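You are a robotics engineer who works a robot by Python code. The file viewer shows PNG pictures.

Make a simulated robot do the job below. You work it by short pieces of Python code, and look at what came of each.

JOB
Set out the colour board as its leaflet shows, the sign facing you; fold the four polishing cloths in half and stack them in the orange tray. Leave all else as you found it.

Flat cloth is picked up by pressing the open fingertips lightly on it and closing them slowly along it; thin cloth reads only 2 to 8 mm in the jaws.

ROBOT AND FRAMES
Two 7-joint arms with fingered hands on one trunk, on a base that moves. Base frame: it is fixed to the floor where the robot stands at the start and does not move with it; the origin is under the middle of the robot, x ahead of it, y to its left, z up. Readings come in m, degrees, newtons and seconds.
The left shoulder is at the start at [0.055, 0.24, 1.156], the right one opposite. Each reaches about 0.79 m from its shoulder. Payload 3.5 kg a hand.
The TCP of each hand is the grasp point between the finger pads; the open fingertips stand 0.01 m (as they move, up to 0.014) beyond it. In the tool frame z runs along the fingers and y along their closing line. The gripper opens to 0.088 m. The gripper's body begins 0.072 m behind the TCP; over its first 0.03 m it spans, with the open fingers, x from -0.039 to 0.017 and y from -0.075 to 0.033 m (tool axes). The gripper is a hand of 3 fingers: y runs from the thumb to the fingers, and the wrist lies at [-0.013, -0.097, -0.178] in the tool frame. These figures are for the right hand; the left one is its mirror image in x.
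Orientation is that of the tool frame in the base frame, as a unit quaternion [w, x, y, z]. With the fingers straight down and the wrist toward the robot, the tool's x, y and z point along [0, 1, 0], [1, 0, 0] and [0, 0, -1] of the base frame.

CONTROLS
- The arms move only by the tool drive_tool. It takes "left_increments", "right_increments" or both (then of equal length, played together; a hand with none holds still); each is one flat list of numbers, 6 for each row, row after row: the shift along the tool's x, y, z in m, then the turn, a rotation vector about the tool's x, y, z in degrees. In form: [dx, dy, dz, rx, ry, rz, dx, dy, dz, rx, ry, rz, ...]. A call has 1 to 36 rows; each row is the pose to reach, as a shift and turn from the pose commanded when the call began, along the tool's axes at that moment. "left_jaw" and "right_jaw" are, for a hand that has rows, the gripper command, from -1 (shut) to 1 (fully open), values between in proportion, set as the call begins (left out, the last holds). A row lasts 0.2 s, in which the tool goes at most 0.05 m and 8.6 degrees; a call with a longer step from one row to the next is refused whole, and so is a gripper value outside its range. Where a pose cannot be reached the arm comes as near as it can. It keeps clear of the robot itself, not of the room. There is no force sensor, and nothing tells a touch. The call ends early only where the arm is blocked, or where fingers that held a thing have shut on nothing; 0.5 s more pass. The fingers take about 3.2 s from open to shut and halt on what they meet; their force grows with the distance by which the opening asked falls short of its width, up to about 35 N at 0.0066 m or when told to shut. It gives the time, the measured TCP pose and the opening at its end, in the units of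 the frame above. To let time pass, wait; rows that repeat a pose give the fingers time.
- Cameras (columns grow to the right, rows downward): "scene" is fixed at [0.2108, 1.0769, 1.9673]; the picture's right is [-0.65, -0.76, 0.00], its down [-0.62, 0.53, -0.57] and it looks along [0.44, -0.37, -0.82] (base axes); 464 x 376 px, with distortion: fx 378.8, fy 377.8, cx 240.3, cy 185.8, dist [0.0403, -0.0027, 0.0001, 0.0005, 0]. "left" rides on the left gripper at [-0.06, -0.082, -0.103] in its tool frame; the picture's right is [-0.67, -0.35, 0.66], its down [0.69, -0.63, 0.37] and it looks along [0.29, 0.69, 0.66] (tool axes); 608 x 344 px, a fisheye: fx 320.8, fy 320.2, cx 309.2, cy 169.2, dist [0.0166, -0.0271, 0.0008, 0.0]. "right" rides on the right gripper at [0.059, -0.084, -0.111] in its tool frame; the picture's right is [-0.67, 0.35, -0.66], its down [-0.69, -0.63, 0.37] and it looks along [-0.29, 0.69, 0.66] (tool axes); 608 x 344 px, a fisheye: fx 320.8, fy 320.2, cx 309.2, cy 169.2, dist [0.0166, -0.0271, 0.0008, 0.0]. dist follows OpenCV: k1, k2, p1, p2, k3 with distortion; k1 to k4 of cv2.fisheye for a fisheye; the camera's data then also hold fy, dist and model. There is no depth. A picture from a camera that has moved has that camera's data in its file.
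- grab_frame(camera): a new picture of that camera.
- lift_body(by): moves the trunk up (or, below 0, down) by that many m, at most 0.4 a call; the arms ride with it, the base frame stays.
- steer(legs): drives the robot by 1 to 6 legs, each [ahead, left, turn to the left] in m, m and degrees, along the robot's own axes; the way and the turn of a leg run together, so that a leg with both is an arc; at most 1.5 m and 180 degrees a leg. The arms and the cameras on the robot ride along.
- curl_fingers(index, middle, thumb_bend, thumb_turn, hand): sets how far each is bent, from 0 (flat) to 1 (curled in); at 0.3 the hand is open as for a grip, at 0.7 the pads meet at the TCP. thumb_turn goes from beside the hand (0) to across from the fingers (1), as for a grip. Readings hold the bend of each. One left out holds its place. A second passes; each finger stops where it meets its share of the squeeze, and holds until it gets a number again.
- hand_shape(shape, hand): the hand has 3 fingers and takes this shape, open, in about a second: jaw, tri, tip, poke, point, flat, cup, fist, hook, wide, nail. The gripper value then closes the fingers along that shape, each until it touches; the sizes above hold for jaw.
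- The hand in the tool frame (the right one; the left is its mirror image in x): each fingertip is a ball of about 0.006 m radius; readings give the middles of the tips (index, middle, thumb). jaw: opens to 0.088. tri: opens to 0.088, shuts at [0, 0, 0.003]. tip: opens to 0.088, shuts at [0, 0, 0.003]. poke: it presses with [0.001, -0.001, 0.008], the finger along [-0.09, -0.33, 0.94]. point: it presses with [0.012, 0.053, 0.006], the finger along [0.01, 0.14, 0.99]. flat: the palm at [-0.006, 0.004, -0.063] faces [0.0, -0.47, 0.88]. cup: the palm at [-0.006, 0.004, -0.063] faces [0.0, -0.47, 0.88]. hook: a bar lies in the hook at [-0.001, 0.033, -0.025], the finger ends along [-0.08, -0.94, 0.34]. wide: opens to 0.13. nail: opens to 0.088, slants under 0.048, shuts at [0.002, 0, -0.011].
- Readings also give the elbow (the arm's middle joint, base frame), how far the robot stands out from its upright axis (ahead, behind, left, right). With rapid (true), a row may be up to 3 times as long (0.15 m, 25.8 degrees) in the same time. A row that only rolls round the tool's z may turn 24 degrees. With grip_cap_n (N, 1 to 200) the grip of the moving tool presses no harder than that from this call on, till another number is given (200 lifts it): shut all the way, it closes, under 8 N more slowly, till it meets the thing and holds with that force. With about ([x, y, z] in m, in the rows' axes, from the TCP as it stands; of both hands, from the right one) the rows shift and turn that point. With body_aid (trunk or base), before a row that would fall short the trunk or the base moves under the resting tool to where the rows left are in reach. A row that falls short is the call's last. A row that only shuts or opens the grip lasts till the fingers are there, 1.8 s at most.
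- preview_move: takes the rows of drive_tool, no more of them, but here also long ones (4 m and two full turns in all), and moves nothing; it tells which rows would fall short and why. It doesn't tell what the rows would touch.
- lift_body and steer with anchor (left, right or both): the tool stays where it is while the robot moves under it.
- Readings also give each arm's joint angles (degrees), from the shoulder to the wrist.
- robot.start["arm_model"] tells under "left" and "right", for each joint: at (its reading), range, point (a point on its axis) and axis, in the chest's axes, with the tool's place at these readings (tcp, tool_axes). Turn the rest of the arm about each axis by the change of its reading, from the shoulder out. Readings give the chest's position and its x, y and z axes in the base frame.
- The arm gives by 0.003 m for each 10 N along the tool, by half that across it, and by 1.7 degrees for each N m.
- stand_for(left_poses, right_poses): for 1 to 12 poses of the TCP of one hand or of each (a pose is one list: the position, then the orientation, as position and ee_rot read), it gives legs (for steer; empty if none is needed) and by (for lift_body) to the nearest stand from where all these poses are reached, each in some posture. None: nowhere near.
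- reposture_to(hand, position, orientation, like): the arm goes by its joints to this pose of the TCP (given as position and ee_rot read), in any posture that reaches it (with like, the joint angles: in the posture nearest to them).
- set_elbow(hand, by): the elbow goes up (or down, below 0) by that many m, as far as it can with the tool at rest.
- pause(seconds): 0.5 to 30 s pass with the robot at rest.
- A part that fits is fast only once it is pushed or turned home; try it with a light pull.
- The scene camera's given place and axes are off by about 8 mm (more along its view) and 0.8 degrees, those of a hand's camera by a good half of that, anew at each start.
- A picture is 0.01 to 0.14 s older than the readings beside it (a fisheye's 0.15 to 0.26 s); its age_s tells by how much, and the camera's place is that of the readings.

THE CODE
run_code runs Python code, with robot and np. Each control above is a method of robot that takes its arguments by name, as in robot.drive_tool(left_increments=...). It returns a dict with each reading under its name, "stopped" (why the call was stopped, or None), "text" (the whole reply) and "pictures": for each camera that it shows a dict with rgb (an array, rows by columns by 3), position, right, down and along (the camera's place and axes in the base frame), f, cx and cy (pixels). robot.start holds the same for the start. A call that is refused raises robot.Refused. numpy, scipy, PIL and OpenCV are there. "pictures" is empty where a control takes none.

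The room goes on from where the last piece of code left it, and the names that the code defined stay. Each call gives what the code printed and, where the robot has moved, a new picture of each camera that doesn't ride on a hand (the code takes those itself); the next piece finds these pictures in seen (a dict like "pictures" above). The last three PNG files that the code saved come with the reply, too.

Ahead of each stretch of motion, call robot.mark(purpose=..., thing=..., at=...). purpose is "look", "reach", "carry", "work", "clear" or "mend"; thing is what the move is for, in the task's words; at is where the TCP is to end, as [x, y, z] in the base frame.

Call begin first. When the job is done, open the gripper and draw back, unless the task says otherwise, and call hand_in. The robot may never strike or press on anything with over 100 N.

Request:
begin()

```text
The code runs in /workdir/runs/start0.
time: 0.0
left_position: [0.4479, 0.3381, 0.9558]
left_ee_rot: [0.0, 0.708, 0.706, 0.0]
left_gripper_width: 0.0877
left_shape: jaw
left_bend: [0.3, 0.3, 0.3, 0.97]
left_fingertips: [[-0.0047, 0.0488, 0.0014], [0.0089, 0.0502, 0.0028], [0.0005, -0.0496, 0.0006]]
left_joint angles: [19.6, 77.1, -9.0, 127.1, 80.7, -86.8, 71.5]
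left_elbow: [0.126, 0.527, 1.093]
right_position: [0.5208, -0.0258, 1.0187]
right_ee_rot: [-0.001, 0.707, 0.707, -0.001]
right_gripper_width: 0.0877
right_shape: jaw
right_bend: [0.3, 0.3, 0.3, 0.97]
right_fingertips: [[0.0043, 0.0493, 0.0028], [-0.0093, 0.0497, 0.0023], [-0.0001, -0.051, 0.0007]]
right_joint angles: [116.8, 43.4, -99.6, 105.6, -131.9, 77.7, -107.0]
right_elbow: [0.341, -0.298, 1.297]
trunk travel left (down, up): [-0.236, 0.218]
robot x, y, heading: [0.0016, -0.001, 0.0]
stands out: [0.58, 0.26, 0.6, 0.36]
chest position: [0.0117, 0.0015, 1.1595]
chest axes: [[0.9916, -0.0002, -0.1297], [0.0, 1.0, -0.0013], [0.1297, 0.0012, 0.9915]]
at 0 s; pictures: scene
```

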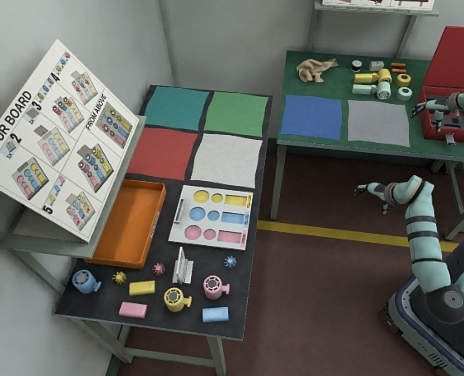

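```python
import cv2, json
from PIL import Image
print(robot.start.keys())
for k,v in robot.start.items():
    if k not in('pictures','text'): print(k, v)
def save(img,name,s=1):
    if s!=1: img=cv2.resize(img,None,fx=s,fy=s,interpolation=cv2.INTER_CUBIC)
    Image.fromarray(img).save(name)
p=robot.start['pictures']['scene']
print({k:v for k,v in p.items() if k!='rgb'})
save(p['rgb'],'scene.png',3)
r=robot.grab_frame(camera='left'); print(r.keys()); print(r['text'])
L=r['pictures']['left']; print({k:v for k,v in L.items() if k!='rgb'})
R=robot.grab_frame(camera='right')['pictures']['right']
save(L['rgb'],'l.png',2); save(R['rgb'],'r.png',2)
```

```text
dict_keys(['stopped', 'text', 'time', 'left_position', 'left_ee_rot', 'left_gripper_width', 'left_shape', 'left_bend', 'left_fingertips', 'left_joint angles', 'left_elbow', 'right_position', 'right_ee_rot', 'right_gripper_width', 'right_shape', 'right_bend', 'right_fingertips', 'right_joint angles', 'right_elbow', 'trunk travel left (down, up)', 'robot x, y, heading', 'stands out', 'chest position', 'chest axes', 'pictures', 'arm_model'])
stopped None
time 0.0
left_position [0.4479, 0.3381, 0.9558]
left_ee_rot [0.0, 0.708, 0.706, 0.0]
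left_gripper_width 0.0877
left_shape jaw
left_bend [0.3, 0.3, 0.3, 0.97]
left_fingertips [[-0.0047, 0.0488, 0.0014], [0.0089, 0.0502, 0.0028], [0.0005, -0.0496, 0.0006]]
left_joint angles [19.6, 77.1, -9.0, 127.1, 80.7, -86.8, 71.5]
left_elbow [0.126, 0.527, 1.093]
right_position [0.5208, -0.0258, 1.0187]
right_ee_rot [-0.001, 0.707, 0.707, -0.001]
right_gripper_width 0.0877
right_shape jaw
right_bend [0.3, 0.3, 0.3, 0.97]
right_fingertips [[0.0043, 0.0493, 0.0028], [-0.0093, 0.0497, 0.0023], [-0.0001, -0.051, 0.0007]]
right_joint angles [116.8, 43.4, -99.6, 105.6, -131.9, 77.7, -107.0]
right_elbow [0.341, -0.298, 1.297]
trunk travel left (down, up) [-0.236, 0.218]
robot x, y, heading [0.0016, -0.001, 0.0]
stands out [0.58, 0.26, 0.6, 0.36]
chest position [0.0117, 0.0015, 1.1595]
chest axes [[0.9916, -0.0002, -0.1297], [0.0, 1.0, -0.0013], [0.1297, 0.0012, 0.9915]]
arm_model {'left': {'at': [19.64, 77.14, -9.0, 127.12, 80.7, -86.81, 71.49], 'range': [[-66.0, 170.0], [-23.0, 147.0], [-147.0, 147.0], [2.0, 144.0], [-164.0, 164.0], [-164.0, 164.0], [-172.0, 172.0]], 'point': [[0.0365, 0.1716, 0.0011], [0.0432, 0.2386, 0.0023], [0.0584, 0.3259, -0.0151], [0.1222, 0.5258, -0.0508], [0.2049, 0.4824, -0.0288], [0.3362, 0.3481, 0.0209], [0.3749, 0.3481, -0.0182]], 'axis': [[0.001, -0.955, -0.2967], [0.9409, -0.0996, 0.3236], [-0.1687, -0.9666, 0.1931], [0.1427, -0.2178, -0.9655], [-0.6758, 0.6913, -0.2558], [-0.936, -0.2735, -0.2216], [-0.7025, -0.0011, 0.7116]], 'slides': [False, False, False, False, False, False, False], 'tcp': [0.4559, 0.3357, -0.1425], 'tool_axes': [[0.0009, 1.0, 0.0025], [0.9911, -0.0012, 0.1328], [0.1328, 0.0024, -0.9911]]}, 'right': {'at': [116.77, 43.38, -99.58, 105.6, -131.95, 77.67, -107.01], 'range': [[-66.0, 170.0], [-23.0, 147.0], [-147.0, 147.0], [2.0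, 144.0], [-164.0, 164.0], [-164.0, 164.0], [-172.0, 172.0]], 'point': [[0.0366, -0.1745, 0.0007], [0.0543, -0.2333, 0.0282], [0.1265, -0.2607, 0.0751], [0.3085, -0.2997, 0.1782], [0.3556, -0.2182, 0.1594], [0.4006, -0.0414, 0.0923], [0.4392, -0.0414, 0.053]], 'axis': [[-0.0007, -0.9557, 0.2943], [0.453, -0.2627, -0.852], [0.7997, -0.3027, 0.5185], [-0.381, 0.4115, 0.8279], [0.2319, 0.9094, -0.3453], [-0.2399, 0.2556, -0.9366], [0.701, 0.0016, -0.7132]], 'slides': [False, False, False, False, False, False, False], 'tcp': [0.5199, -0.0284, -0.0714], 'tool_axes': [[0.0002, 1.0, 0.0024], [0.9914, -0.0005, 0.1306], [0.1306, 0.0024, -0.9914]]}}
{'position': array([0.2108, 1.0769, 1.9673]), 'right': array([-0.6504, -0.7596,  0.    ]), 'down': array([-0.622 ,  0.5326, -0.5741]), 'along': array([ 0.436 , -0.3734, -0.8188]), 'f': 378.8, 'cx': 240.3, 'cy': 185.8, 'fy': 377.8, 'dist': array([ 0.0403, -0.0027,  0.0001,  0.0005,  0.    ]), 'model': 'radial', 'age_s': 0.113}
dict_keys(['stopped', 'text', 'taken', 'pictures'])
taken
{'position': array([0.3652, 0.2785, 1.0595]), 'right': array([-0.35  , -0.6692, -0.6554]), 'down': array([-0.628 ,  0.6869, -0.3659]), 'along': array([ 0.6951,  0.2835, -0.6607]), 'f': 320.8, 'cx': 309.2, 'cy': 169.2, 'fy': 320.2, 'dist': array([ 0.0166, -0.0271,  0.0008,  0.    ]), 'model': 'fisheye', 'age_s': 0.221}
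at 0 s; pictures: scene.png, l.png, r.png
```

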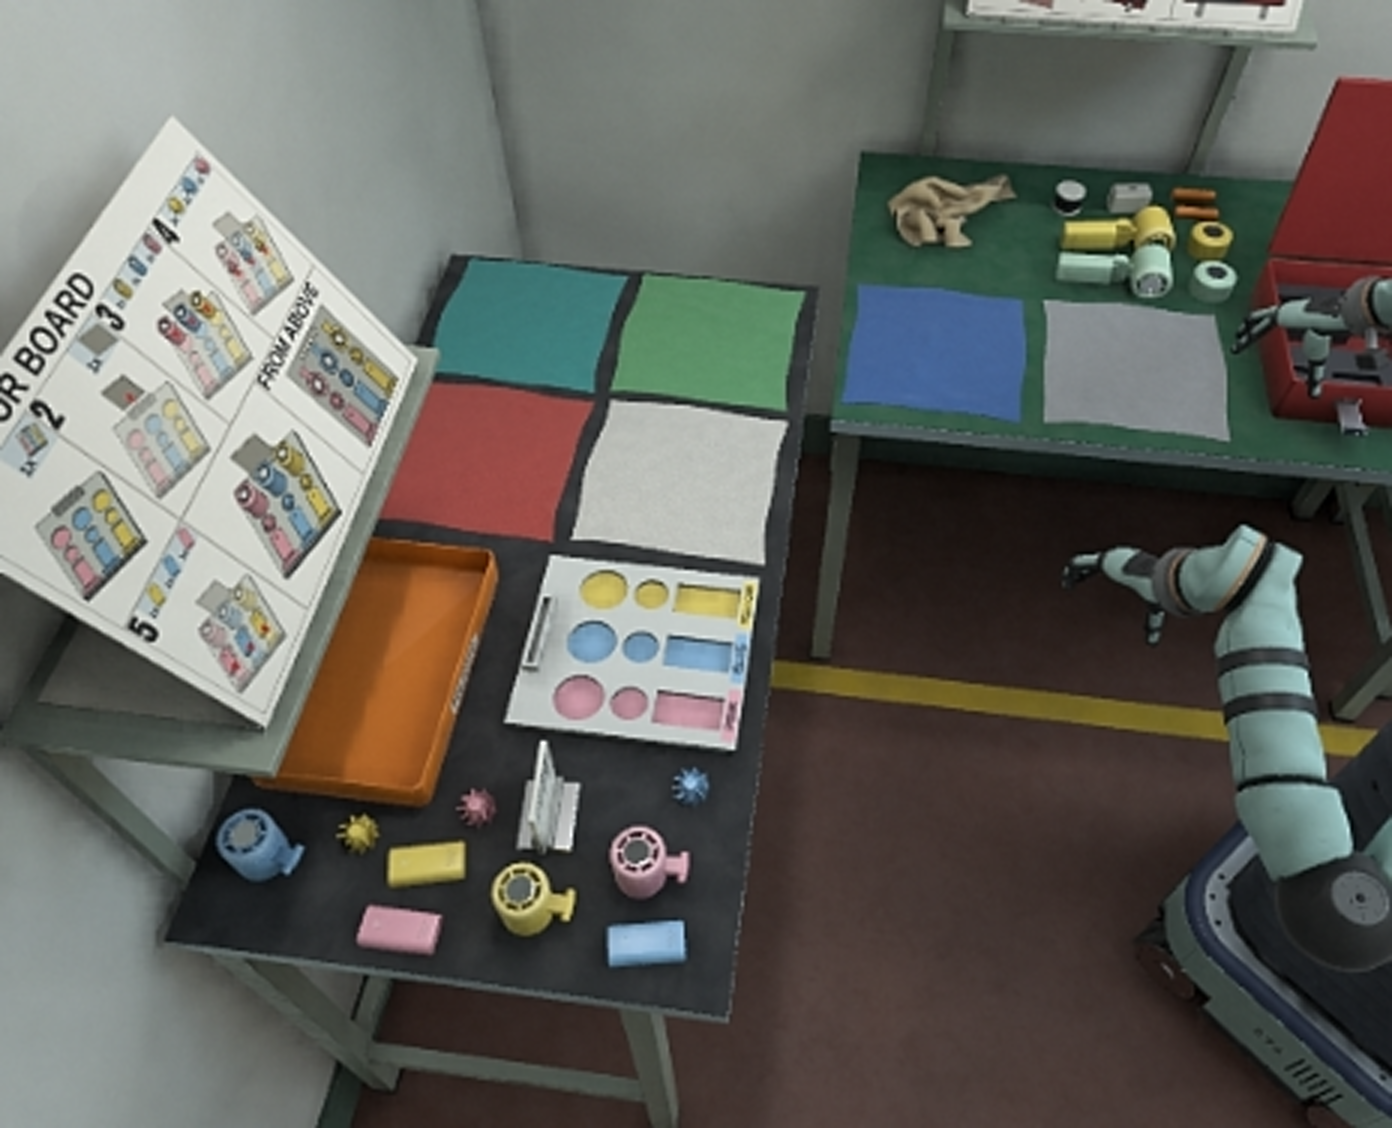

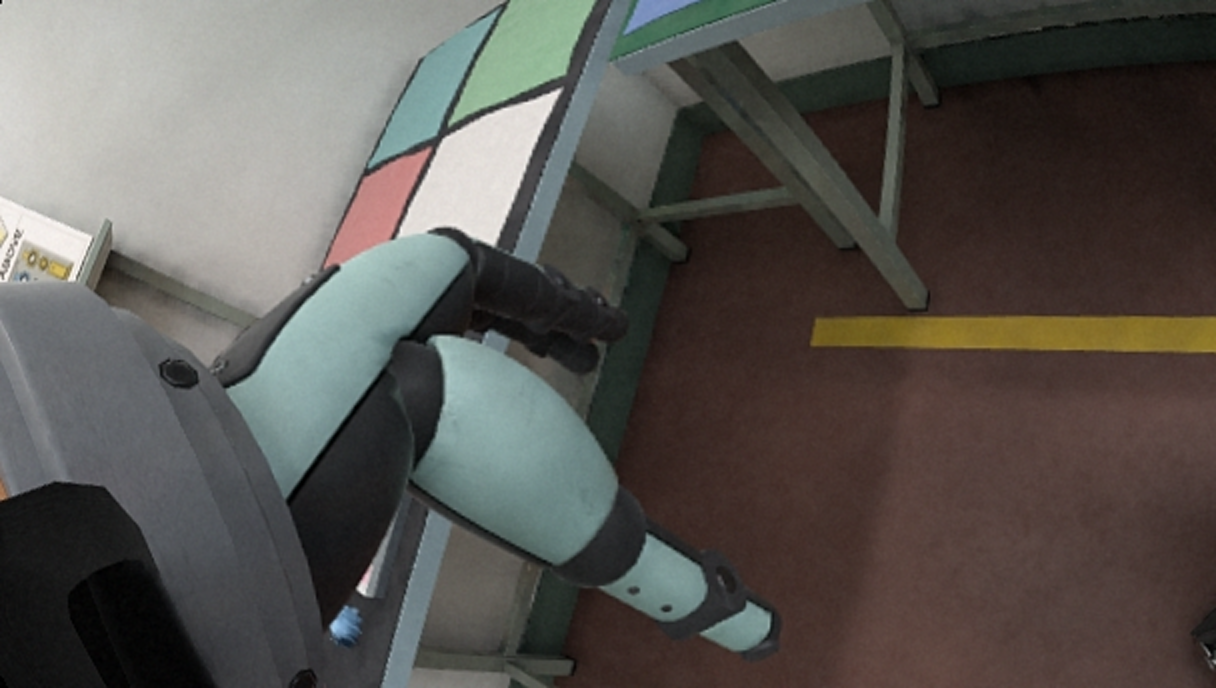

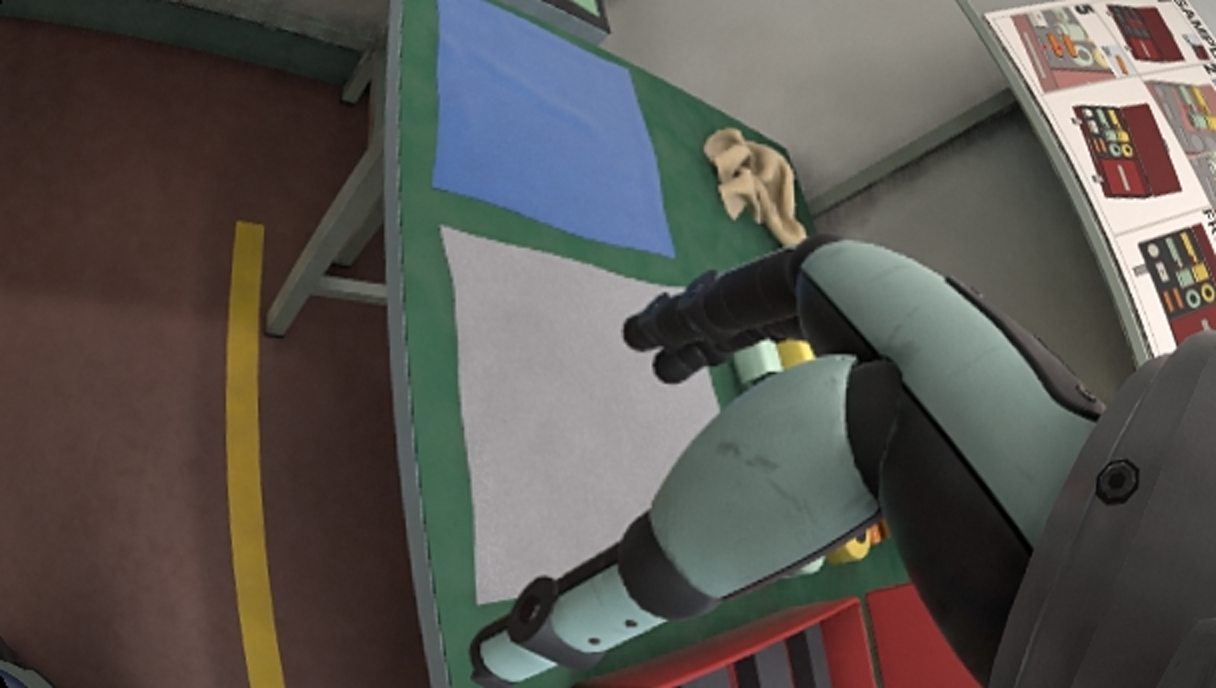

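```python
from scipy.spatial.transform import Rotation as Rot
def unproj(cam,uv):
    uv=np.asarray(uv,float).reshape(-1,1,2)
    K=np.array([[cam['f'],0,cam['cx']],[0,cam.get('fy',cam['f']),cam['cy']],[0,0,1]])
    if cam.get('model')=='fisheye':
        xd=(uv[:,0,0]-cam['cx'])/cam['f']; yd=(uv[:,0,1]-cam['cy'])/cam['fy']
        rd=np.hypot(xd,yd); th=rd.copy(); k=cam['dist']
        for _ in range(30):
            th=rd/(1+k[0]*th**2+k[1]*th**4+k[2]*th**6+k[3]*th**8)
        s=np.sin(th)/np.maximum(rd,1e-9)
        d=np.stack([xd*s,yd*s,np.cos(th)],1)
    else:
        n=cv2.undistortPoints(uv,K,np.array(cam['dist'])).reshape(-1,2)
        d=np.c_[n,np.ones(len(n))]
    Rm=np.stack([cam['right'],cam['down'],cam['along']],1)
    d=d@Rm.T
    return d/np.linalg.norm(d,axis=1,keepdims=True)
def proj(cam,P):
    P=np.asarray(P,float).reshape(-1,3)
    Rm=np.stack([cam['right'],cam['down'],cam['along']],1)
    c=(P-cam['position'])@Rm
    k=cam['dist']
    if cam.get('model')=='fisheye':
        r=np.hypot(c[:,0],c[:,1]); th=np.arctan2(r,c[:,2])
        td=th*(1+k[0]*th**2+k[1]*th**4+k[2]*th**6+k[3]*th**8)
        x=c[:,0]/np.maximum(r,1e-9)*td; y=c[:,1]/np.maximum(r,1e-9)*td
    else:
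        a=c[:,0]/c[:,2]; b=c[:,1]/c[:,2]; r2=a*a+b*b
        m=1+k[0]*r2+k[1]*r2**2+k[4]*r2**3
        x=a*m+2*k[2]*a*b+k[3]*(r2+2*a*a); y=b*m+k[2]*(r2+2*b*b)+2*k[3]*a*b
    return np.stack([x*cam['f']+cam['cx'],y*cam['fy']+cam['cy']],1)
def onz(cam,uv,z):
    d=unproj(cam,uv); t=(z-cam['position'][2])/d[:,2]
    return cam['position']+d*t[:,None]
def tri(obs):
    A=np.zeros((3,3)); b=np.zeros(3)
    for cam,uv in obs:
        d=unproj(cam,uv)[0]; M=np.eye(3)-np.outer(d,d); A+=M; b+=M@cam['position']
    X=np.linalg.solve(A,b)
    return X,[np.round(proj(c,X)[0]-np.array(uv),1) for c,uv in obs]
S0=robot.start['pictures']['scene']; L0=L; R0=R
np.set_printoptions(precision=4,suppress=True,linewidth=160)
# corners of cloths
def s3(u,v): return ((u+.5)/3-.5,(v+.5)/3-.5)
def s2(u,v): return ((u+.5)/2-.5,(v+.5)/2-.5)
print(tri([(S0,s3(786,421)),(L0,s2(562,88))]))
print(tri([(S0,s3(612,398)),(L0,s2(443,138))]))
print(tri([(S0,s3(788,410)),(L0,s2(566,75))]))
print(tri([(S0,s3(594,401)),(L0,s2(432,147))]))
print(tri([(S0,s3(1020,420)),(R0,s2(433,187))]))
print(tri([(S0,s3(1045,422)),(R0,s2(441,226))]))
print(tri([(S0,s3(1229,439)),(R0,s2(478,604))]))
# average frames
fr=[robot.grab_frame(camera='scene')['pictures']['scene']['rgb'].astype(float) for _ in range(12)]
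SA=np.mean(fr,0); print(np.std(fr,0).mean())
SAu=SA.round().astype(np.uint8)
src=np.float32([s3(-72,440) ,s3(171,116),s3(416,354),s3(265,726)])
save(SAu[30:250,0:150],'leaf.png',6)
save(SAu[170:350,50:270],'parts.png',6)
```

```text
(array([0.9598, 0.3176, 0.7878]), [array([ 0.2, -0.5]), array([0.1, 1.1])])
(array([1.1517, 0.4746, 0.7859]), [array([ 0.1, -0.3]), array([0.1, 0.4])])
(array([0.9707, 0.3045, 0.7902]), [array([ 0.1, -0.3]), array([0.1, 0.5])])
(array([1.1644, 0.4966, 0.7855]), [array([ 0.1, -0.4]), array([0.1, 0.6])])
(array([0.7524, 0.0738, 0.7943]), [array([-0.2, -1.6]), array([-4.2,  1.9])])
(array([0.7289, 0.05  , 0.795 ]), [array([-0.3, -2. ]), array([-5.5,  2.5])])
(array([ 0.548 , -0.118 ,  0.7841]), [array([-0.6, -0.9]), array([-2.5,  2.8])])
0.6272840015826431
at 0 s; pictures: leaf.png, parts.png
```

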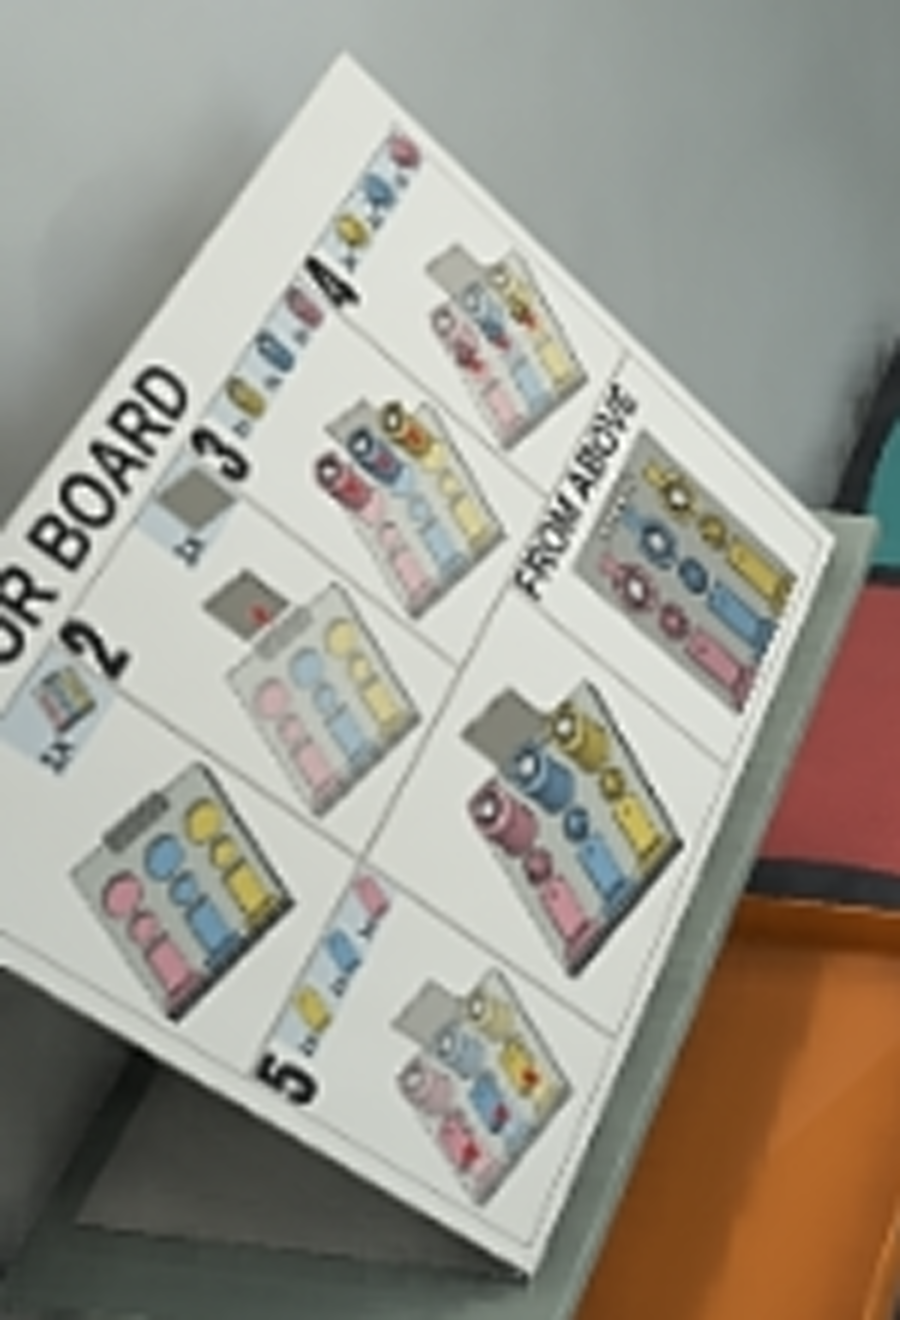

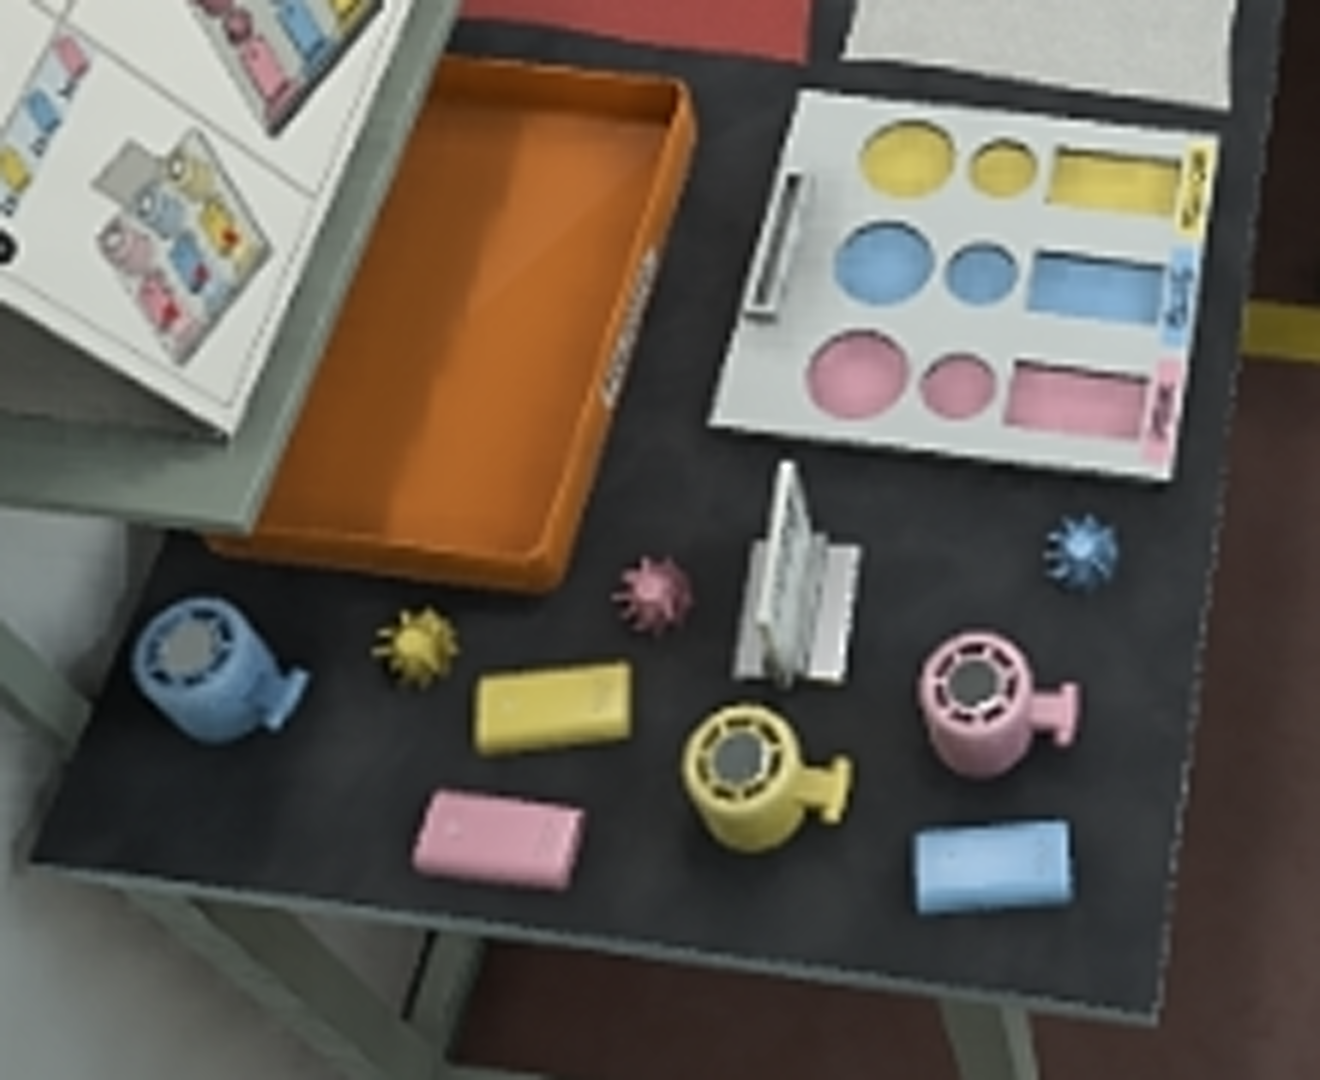

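```python
ZT=0.786
c=onz(S0,[s3(818,288),s3(729,1016),s3(167,938),s3(453,256)],ZT); print(c)
e=c[1]-c[0]; print(np.degrees(np.arctan2(e[1],e[0])),np.linalg.norm(e))
e2=c[2]-c[1]; print(np.degrees(np.arctan2(e2[1],e2[0])),np.linalg.norm(e2))
e3=c[3]-c[0]; print(np.degrees(np.arctan2(e3[1],e3[0])),np.linalg.norm(e3))
e4=c[2]-c[3]; print(np.degrees(np.arctan2(e4[1],e4[0])),np.linalg.norm(e4))
print(onz(S0,[s3(832,423),s3(1391,465),s3(862,153)],ZT))
# leaflet rectification using corners
def und(uv):
    d=unproj(S0,uv)@np.stack([S0['right'],S0['down'],S0['along']],1); return d[:,:2]/d[:,2:]
def s6(u,v,x0,y0): return ((u+.5)/6-.5+x0,(v+.5)/6-.5+y0)
TR=s6(346,53,0,30); BR=s6(834,538,0,30); BL=s6(530,1273,0,30)
# TL = intersection of top edge and left edge
a=np.cross([*TR,1],[*s6(0,525,0,30),1]); b=np.cross([*BL,1],[*s6(0,962,0,30),1]); TL=np.cross(a,b); TL=TL[:2]/TL[2]; print(TL)
H=cv2.getPerspectiveTransform(np.float32([TL,TR,BR,BL]),np.float32([[0,0],[1400,0],[1400,1000],[0,1000]]))
save(cv2.warpPerspective(SAu,H,(1400,1000),flags=cv2.INTER_LANCZOS4),'leafr.png')
```

```text
[[1.1271 0.0999 0.786 ]
 [0.4163 0.8918 0.786 ]
 [0.8479 1.2748 0.786 ]
 [1.5482 0.4814 0.786 ]]
131.91422156123994 1.0640701661521368
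41.58398582285744 0.5770496729293815
42.17677612971186 0.568167877186728
131.4335008809786 1.0581779006424745
[[ 0.915   0.2732  0.786 ]
 [ 0.3776 -0.2352  0.786 ]
 [ 1.3209 -0.1837  0.786 ]]
[-37.7488 168.0104]
at 0 s; pictures: leafr.png
```

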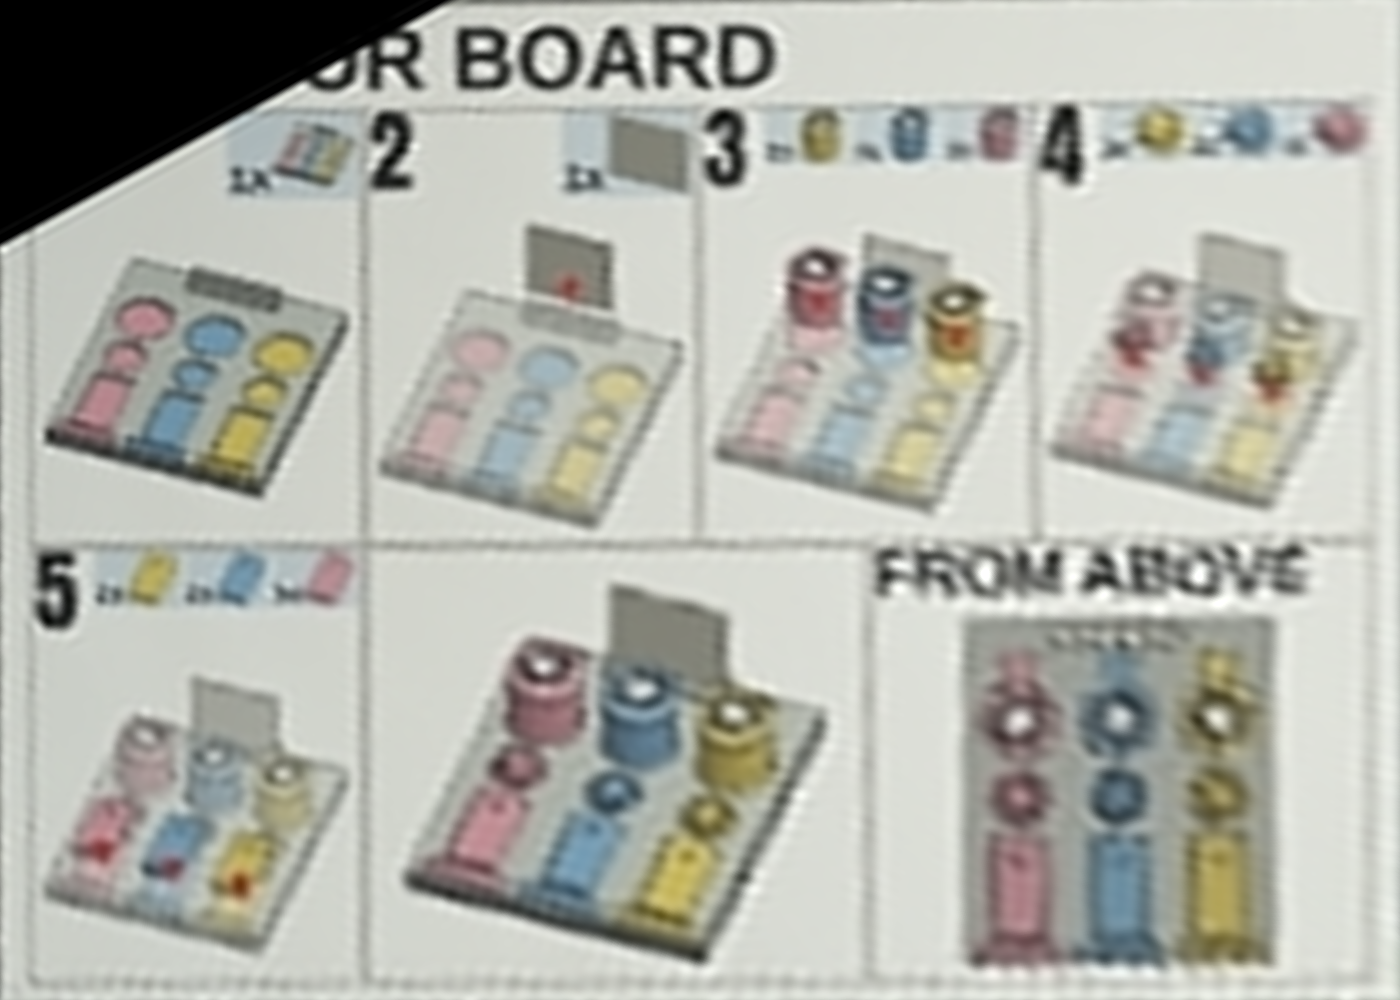

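```python
TH=np.radians(41.7)
RT=np.array([[np.cos(TH),-np.sin(TH),0],[np.sin(TH),np.cos(TH),0],[0,0,1]])
def T2B(p): return np.asarray(p,float)@RT.T
def B2T(p): return np.asarray(p,float)@RT
def topview(cam,x0,x1,y0,y1,z,ppm=1500,img=None,grid=0.05):
    # image: up = +X(table), left=+Y
    W=int((y1-y0)*ppm); Hh=int((x1-x0)*ppm)
    Y=y1-(np.arange(W)+.5)/ppm; X=x1-(np.arange(Hh)+.5)/ppm
    XX,YY=np.meshgrid(X,Y,indexing='ij')
    P=T2B(np.stack([XX.ravel(),YY.ravel(),np.full(XX.size,z)],1))
    uv=proj(cam,P).astype(np.float32).reshape(Hh,W,2)
    out=cv2.remap(cam['rgb'] if img is None else img,uv[...,0],uv[...,1],cv2.INTER_CUBIC)
    out=np.ascontiguousarray(out)
    if grid:
        o=out.copy()
        for x in np.arange(np.ceil(x0/grid)*grid,x1,grid):
            r=int((x1-x)*ppm); cv2.line(o,(0,r),(W,r),(255,255,255),1); cv2.putText(out,'%.2f'%x,(2,r-2),0,0.45,(255,255,0),1); cv2.putText(o,'%.2f'%x,(2,r-2),0,0.45,(255,255,0),1)
        for y in np.arange(np.ceil(y0/grid)*grid,y1,grid):
            cc=int((y1-y)*ppm); cv2.line(o,(cc,0),(cc,Hh),(255,255,255),1); cv2.putText(out,'%.2f'%y,(cc+2,12),0,0.45,(255,255,0),1); cv2.putText(o,'%.2f'%y,(cc+2,12),0,0.45,(255,255,0),1)
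        out=cv2.addWeighted(out,0.75,o,0.25,0)
    return out
save(topview(S0,0.85,1.55,-0.72,0.42,ZT,1300,SAu),'top.png')
save(topview(S0,-0.5,1.0,-1.0,0.6,0.0,700,SAu,0.1),'floor.png')
print(B2T(onz(S0,[s3(821,657),s3(1350,718),s3(1150,925),s3(1175,1000),s3(1391,1150)],0.0)))
```

```text
[[ 0.8313 -0.4912  0.    ]
 [-0.1741 -0.4953  0.    ]
 [ 0.231  -0.0409  0.    ]
 [ 0.2014  0.0781 -0.    ]
 [-0.0974  0.2525  0.    ]]
at 0 s; pictures: top.png, floor.png
```

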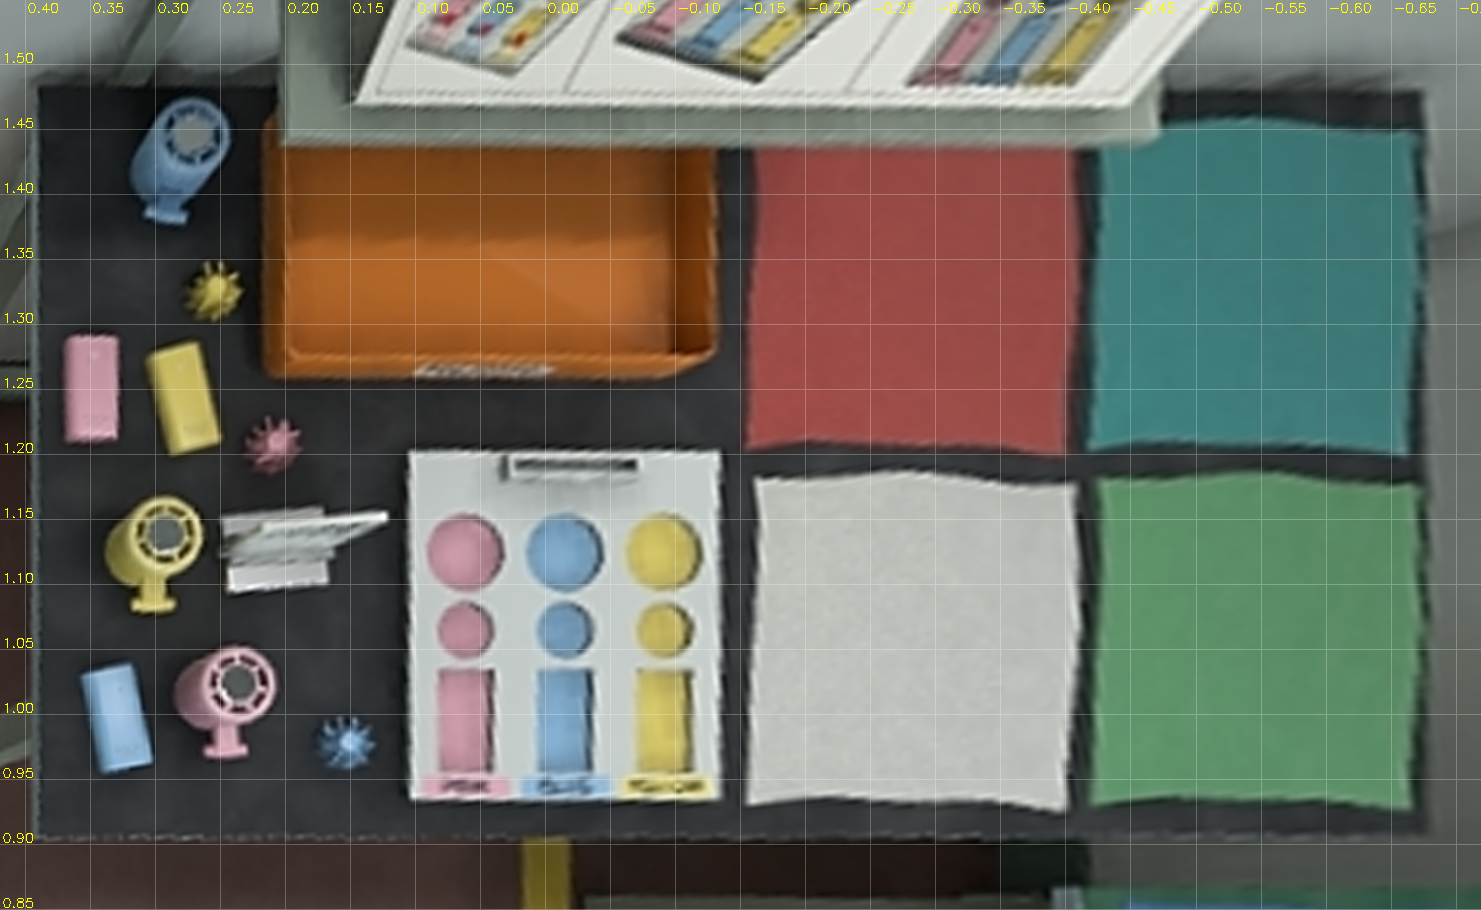

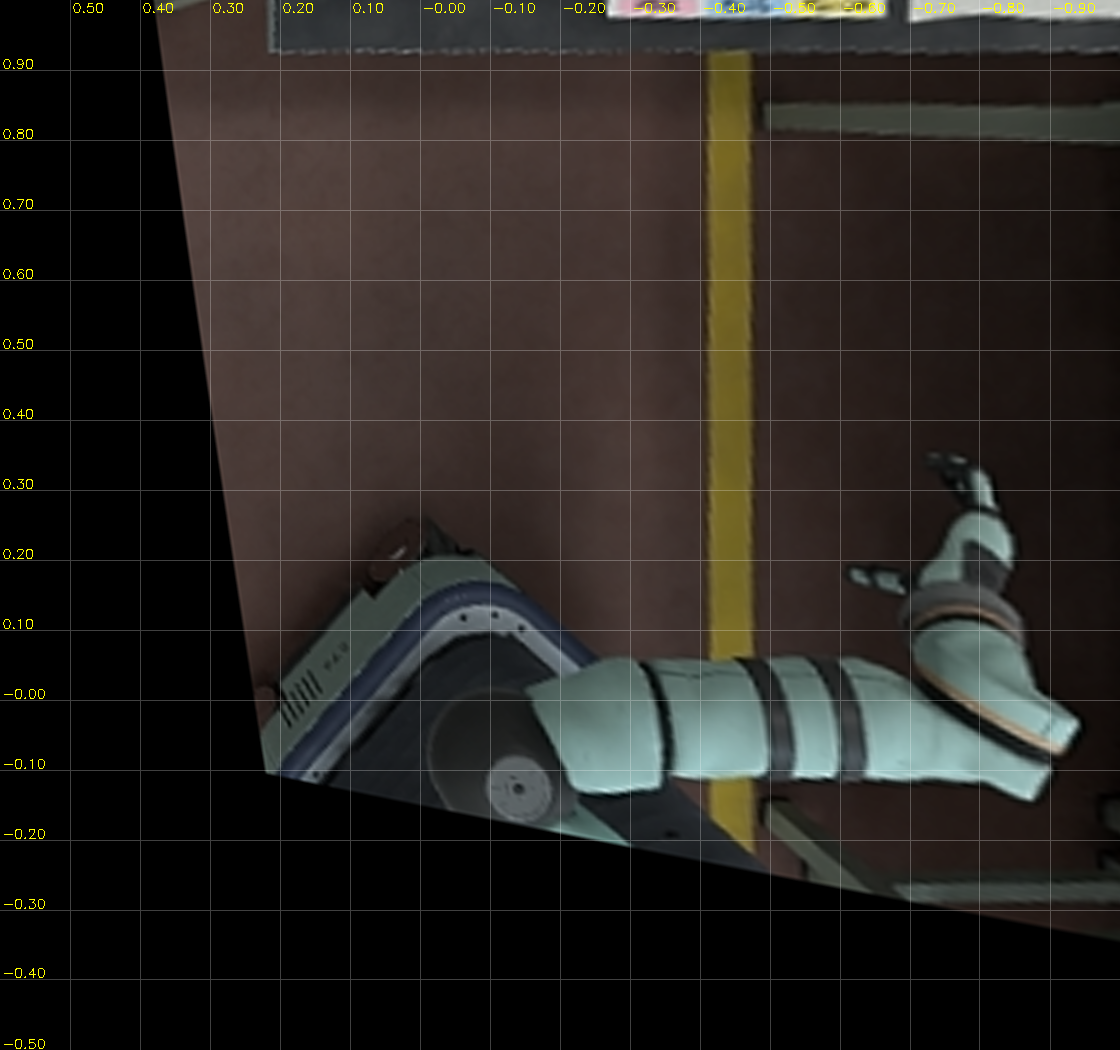

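```python
X,e=tri([(S0,s3(438,350)),(L0,s2(107,220))]); print(B2T(X),e)
X2,e=tri([(S0,s3(416,354)),(L0,s2(92,236))]); print(B2T(X2),e)
print(B2T(onz(S0,[s3(438,350),s3(274,768),s3(2,742),s3(265,726)],X[2])))
print(B2T(S0['position']))
def Rq(q): return Rot.from_quat([q[1],q[2],q[3],q[0]]).as_matrix()
def qR(R):
    q=Rot.from_matrix(R).as_quat(); return [q[3],q[0],q[1],q[2]]
RD=np.array([[0,1,0],[1,0,0],[0,0,-1]],float) # columns x,y,z
def Rz(a): return Rot.from_euler('z',a,degrees=True).as_matrix()
def Ry(a): return Rot.from_euler('y',a,degrees=True).as_matrix()
def Rx(a): return Rot.from_euler('x',a,degrees=True).as_matrix()
def ori(yaw=0,pitch=0,roll=0):
    # table frame; yaw: direction of tool y; pitch>0: fingers point forward (along yaw dir)
    return Rz(yaw)@Ry(-pitch)@Rx(roll)@RD
def poseB(p,R): return [float(v) for v in T2B(p)]+[float(v) for v in qR(RT@R)]
for name,lp,rp in [('teal',[[1.33,-0.45,0.79]],[[1.33,-0.64,0.79]]),('green',[[1.055,-0.45,0.79]],[[1.055,-0.64,0.79]]),('red',[[1.33,-0.19,0.79]],[[1.33,-0.38,0.79]]),('tray',[[1.4,0.15,0.8]],[[1.4,-0.05,0.8]])]:
    r=robot.stand_for(left_poses=[poseB(p,ori()) for p in lp],right_poses=[poseB(p,ori()) for p in rp]); print(name,r)
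```

```text
[ 1.2811 -0.1471  1.1226] [array([ 0.1, -0.3]), array([0.1, 0.4])]
[ 1.2957 -0.125   1.1346] [array([-0. ,  0.2]), array([-0. , -0.2])]
[[ 1.281  -0.1458  1.1226]
 [ 1.2803  0.3282  1.1226]
 [ 1.5027  0.3339  1.1226]
 [ 1.301   0.2935  1.1226]]
[0.8738 0.6638 1.9673]
teal {'stopped': None, 'text': 'legs: [[0.75, 0.375, 0.0], [0.0, 0.0, 30.0]]\nby: -0.1', 'legs': [[0.75, 0.375, 0.0], [0.0, 0.0, 30.0]], 'by': -0.1, 'pictures': {}}
green {'stopped': None, 'text': 'legs: [[0.525, 0.3, 0.0]]\nby: -0.2', 'legs': [[0.525, 0.3, 0.0]], 'by': -0.2, 'pictures': {}}
red {'stopped': None, 'text': 'legs: [[0.675, 0.45, 0.0], [0.0, 0.0, 15.0]]\nby: -0.1', 'legs': [[0.675, 0.45, 0.0], [0.0, 0.0, 15.0]], 'by': -0.1, 'pictures': {}}
tray {'stopped': None, 'text': 'legs: [[0.525, 0.6, 0.0], [0.0, 0.0, 30.0]]\nby: -0.1', 'legs': [[0.525, 0.6, 0.0], [0.0, 0.0, 30.0]], 'by': -0.1, 'pictures': {}}
at 0 s; pictures: scene
```

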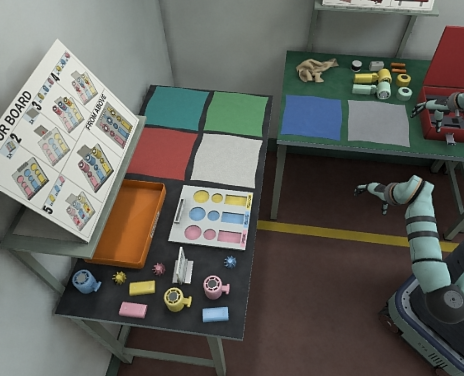

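```python
from scipy.optimize import least_squares
AM=robot.start['arm_model']
def rodr(a,t):
    K=np.array([[0,-a[2],a[1]],[a[2],0,-a[0]],[-a[1],a[0],0]]); return np.eye(3)+np.sin(t)*K+(1-np.cos(t))*K@K
ARM={}
for h in('left','right'):
    m=AM[h]; ax=np.array(m['axis']); ax/=np.linalg.norm(ax,axis=1,keepdims=True)
    Rt=np.array(m['tool_axes']).T; U,_,Vt=np.linalg.svd(Rt)
    ARM[h]=dict(at=np.array(m['at']),rng=np.array(m['range']),pt=np.array(m['point']),ax=ax,tcp=np.array(m['tcp']),R=U@Vt)
def fk(h,q,full=False):
    m=ARM[h]; R=np.eye(3); t=np.zeros(3); pts=[]; axs=[]
    for i in range(7):
        pts.append(R@m['pt'][i]+t); axs.append(R@m['ax'][i])
        Ri=rodr(m['ax'][i],np.radians(q[i]-m['at'][i])); ti=m['pt'][i]-Ri@m['pt'][i]
        t=R@ti+t; R=R@Ri
    p=R@m['tcp']+t; Ro=R@m['R']
    return (p,Ro,np.array(pts),np.array(axs)) if full else (p,Ro)
def ik(h,p,R,q0,iters=60,marg=3):
    m=ARM[h]; q=np.array(q0,float); lo=m['rng'][:,0]+marg; hi=m['rng'][:,1]-marg
    for it in range(iters):
        pc,Rc,pts,axs=fk(h,q,True)
        e=np.r_[p-pc,0.2*Rot.from_matrix(R@Rc.T).as_rotvec()]
        if np.linalg.norm(e)<2e-4: break
        J=np.vstack([np.cross(axs,pc-pts).T,0.2*axs.T])
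        w=np.ones(7)
        for _ in range(3):
            Jw=J*w; dq=w*(Jw.T@np.linalg.solve(Jw@Jw.T+2e-4*np.eye(6),e))
            bad=((q<=lo+1e-6)&(dq<0))|((q>=hi-1e-6)&(dq>0))
            if not bad.any(): break
            w[bad]=0
        dq=np.degrees(dq); s=min(1,15/max(abs(dq).max(),1e-9)); q=np.clip(q+s*dq,lo,hi)
    return q,np.linalg.norm(e)
st=robot.start
CH0p=np.array(st['chest position']); CH0R=np.array(st['chest axes']).T
for h in('left','right'):
    p,Rr,pts,axs=fk(h,st[h+'_joint angles'],True); print(CH0R@p+CH0p,st[h+'_position']); print((pts-p)@Rr); print(axs[-1]@Rr)
def chestT(x,y,hd,dz=0,dx=0,dp=0):
    Rr=Rz(hd); return np.array([x,y,0])+Rr@(CH0p+[dx,0,dz]), Rr@Ry(dp)@CH0R
def ikT(h,p,R,q0,ch):
    return ik(h,ch[1].T@(np.array(p)-ch[0]),ch[1].T@R,q0)
ch=chestT(0.66,0.03,0,-0.05)
for name,p in [('pinkH',(1.015,0.26,0.83)),('yelH',(1.12,0.315,0.83)),('pocket',(1.123,-0.015,0.84))]:
    for sgn in(1,-1):
        q=np.array(st['left_joint angles']); q,e=ikT('left',p,ori(0),q,ch)
        for yaw in range(0,181,15):
            q,e=ikT('left',p,ori(sgn*yaw),q,ch)
            if yaw%30==0: print(name,sgn*yaw,q.round(0),round(e,4))
            if e>0.002: print('fail',sgn*yaw); break
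```

```text
[0.4452 0.3369 0.9583] [0.4479, 0.3381, 0.9558]
[[-0.1641 -0.3966 -0.1983]
 [-0.097  -0.3898 -0.1985]
 [-0.0098 -0.3771 -0.1791]
 [ 0.1901 -0.3188 -0.1348]
 [ 0.1468 -0.2338 -0.1457]
 [ 0.0127 -0.097  -0.1778]
 [ 0.0126 -0.0638 -0.1339]]
[ 0.0001 -0.6018 -0.7986]
[ 0.518  -0.0273  1.0214] [0.5208, -0.0258, 1.0187]
[[-0.1464 -0.4695 -0.1346]
 [-0.2051 -0.4483 -0.1597]
 [-0.2323 -0.3706 -0.1969]
 [-0.2708 -0.1767 -0.2757]
 [-0.1893 -0.1326 -0.2507]
 [-0.0126 -0.0969 -0.1779]
 [-0.0127 -0.0638 -0.1339]]
[0.     0.6018 0.7986]
pinkH 0 [   7.    7.   -0.  141.   55. -133.   56.] 0.018
fail 0
pinkH 0 [   7.    7.   -0.  141.   55. -133.   56.] 0.018
fail 0
yelH 0 [ 25.  63. -24. 124.  64. -89.  76.] 0.0
yelH 30 [  31.   54.  -29.  124.   67. -123.  119.] 0.0
yelH 60 [  36.   46.  -31.  117.   91. -161.  169.] 0.0089
fail 60
yelH 0 [ 25.  63. -24. 124.  64. -89.  76.] 0.0
yelH -30 [ 24.  69. -23. 117.  80. -67.  31.] 0.0
yelH -60 [ 29.  69. -25. 106. 109. -70. -13.] 0.0
yelH -90 [ 39.  64. -30.  93. 131. -92. -40.] 0.0001
yelH -120 [  49.   59.  -38.   81.  145. -116.  -55.] 0.0
yelH -150 [  59.   54.  -47.   74.  157. -139.  -65.] 0.0
yelH -180 [  70.   53.  -65.   75.  161. -146.  -84.] 0.0
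pocket 0 [  64.   16.  -59.  102.   65. -125.  122.] 0.0
pocket 30 [  64.    6.  -56.   91.   86. -161.  169.] 0.0013
fail 45
pocket 0 [  64.   16.  -59.  102.   65. -125.  122.] 0.0
pocket -30 [ 64.  26. -60. 106.  62. -95.  82.] 0.0
pocket -60 [ 66.  31. -60. 101.  76. -74.  39.] 0.0
pocket -90 [ 68.  30. -59.  89. 102. -73.  -6.] 0.0
pocket -120 [ 73.  23. -58.  73. 126. -91. -37.] 0.0002
pocket -150 [  80.   13.  -60.   53.  143. -116.  -58.] 0.0001
pocket -180 [  87.    1.  -63.   33.  154. -142.  -74.] 0.0002
at 0 s; pictures: none, as the robot has not moved
```

```python
print(B2T(onz(S0,[s3(642,1010)],0.75)),B2T(onz(S0,[s3(385,1085)],0.0)))
STATE=dict(robot.start)
def upd(r):
    for k,v in r.items():
        if k not in('pictures','text'): STATE[k]=v
    if r.get('stopped'): print('STOPPED:',r['stopped'])
    return r
def cur(h):
    return B2T(STATE[h+'_position']), RT.T@Rq(STATE[h+'_ee_rot'])
def chest():
    return B2T(STATE['chest position']), RT.T@np.array(STATE['chest axes']).T
def show():
    b=STATE['robot x, y, heading']; print('t',STATE['time'],'base T',B2T([b[0],b[1],0])[:2],round(b[2]-41.7,1),'chest',chest()[0],'pitch',round(np.degrees(np.arcsin(-STATE['chest axes'][0][2])),1),STATE['trunk travel left (down, up)'],STATE['stands out'])
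    for h in('left','right'):
        p,R=cur(h); print(h,p,'ypr',ypr(R),'w',STATE[h+'_gripper_width'],'elbow',B2T(STATE[h+'_elbow']),STATE[h+'_joint angles'])
def ypr(R):
    e=Rot.from_matrix(R@RD.T).as_euler('ZYX',degrees=True); return np.round([e[0],-e[1],e[2]],1)
def mark(purpose,thing,at): robot.mark(purpose=purpose,thing=thing,at=[float(v) for v in T2B(at)])
def grab(c,n=1):
    ps=[robot.grab_frame(camera=c)['pictures'][c] for _ in range(n)]
    p=dict(ps[-1]); 
    if n>1: p['rgb']=np.mean([x['rgb'].astype(float) for x in ps],0).round().astype(np.uint8)
    return p
mark('reach','the sign',[1.05,0.36,0.956])
r=upd(robot.steer(legs=[[0,0,41.7],[0.60,0.02,0]])); print(r['text']); show()
L1=grab('left',4); R1=grab('right',4); S1=grab('scene',4)
save(L1['rgb'],'l.png',2); save(R1['rgb'],'r.png',2); save(S1['rgb'],'s.png',3)
```

```text
[[0.9935 0.3866 0.75  ]] [[1.4501 0.379  0.    ]]
time: 5.9
left_position: [0.541, 0.958, 0.9556]
left_ee_rot: [0.0, 0.412, 0.911, -0.001]
left_gripper_width: 0.0877
left_shape: jaw
left_bend: [0.3, 0.3, 0.3, 0.97]
left_fingertips: [[-0.0047, 0.0488, 0.0014], [0.0089, 0.0502, 0.0028], [0.0005, -0.0496, 0.0006]]
left_joint angles: [19.8, 77.1, -9.0, 127.0, 80.9, -86.8, 71.4]
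left_elbow: [0.174, 0.8861, 1.093]
right_position: [0.8364, 0.7331, 1.0178]
right_ee_rot: [0.0, 0.412, 0.911, -0.003]
right_gripper_width: 0.0877
right_shape: jaw
right_bend: [0.3, 0.3, 0.3, 0.97]
right_fingertips: [[0.0043, 0.0493, 0.0028], [-0.0093, 0.0497, 0.0023], [-0.0001, -0.051, 0.0007]]
right_joint angles: [116.7, 43.4, -99.6, 105.5, -131.9, 77.7, -107.1]
right_elbow: [0.881, 0.41, 1.296]
trunk travel left (down, up): [-0.236, 0.218]
robot x, y, heading: [0.4285, 0.4095, 41.5]
stands out: [0.59, 0.25, 0.6, 0.36]
chest position: [0.4367, 0.4167, 1.1595]
chest axes: [[0.7432, 0.6562, -0.1306], [-0.662, 0.7495, -0.0013], [0.097, 0.0874, 0.9914]]
t 5.9 base T [0.5923 0.0207] -0.2 chest [0.6033 0.0206 1.1595] pitch 7.5 [-0.236, 0.218] [0.59, 0.25, 0.6, 0.36]
left [1.0412 0.3554 0.9556] ypr [-0.4 -0.1 -0. ] w 0.0877 elbow [0.7194 0.5458 1.093 ] [19.8, 77.1, -9.0, 127.0, 80.9, -86.8, 71.4]
right [ 1.1122 -0.009   1.0178] ypr [-0.4 -0.3 -0.1] w 0.0877 elbow [ 0.9305 -0.2799  1.296 ] [116.7, 43.4, -99.6, 105.5, -131.9, 77.7, -107.1]
at 6 s; pictures: scene, l.png, r.png, s.png
```

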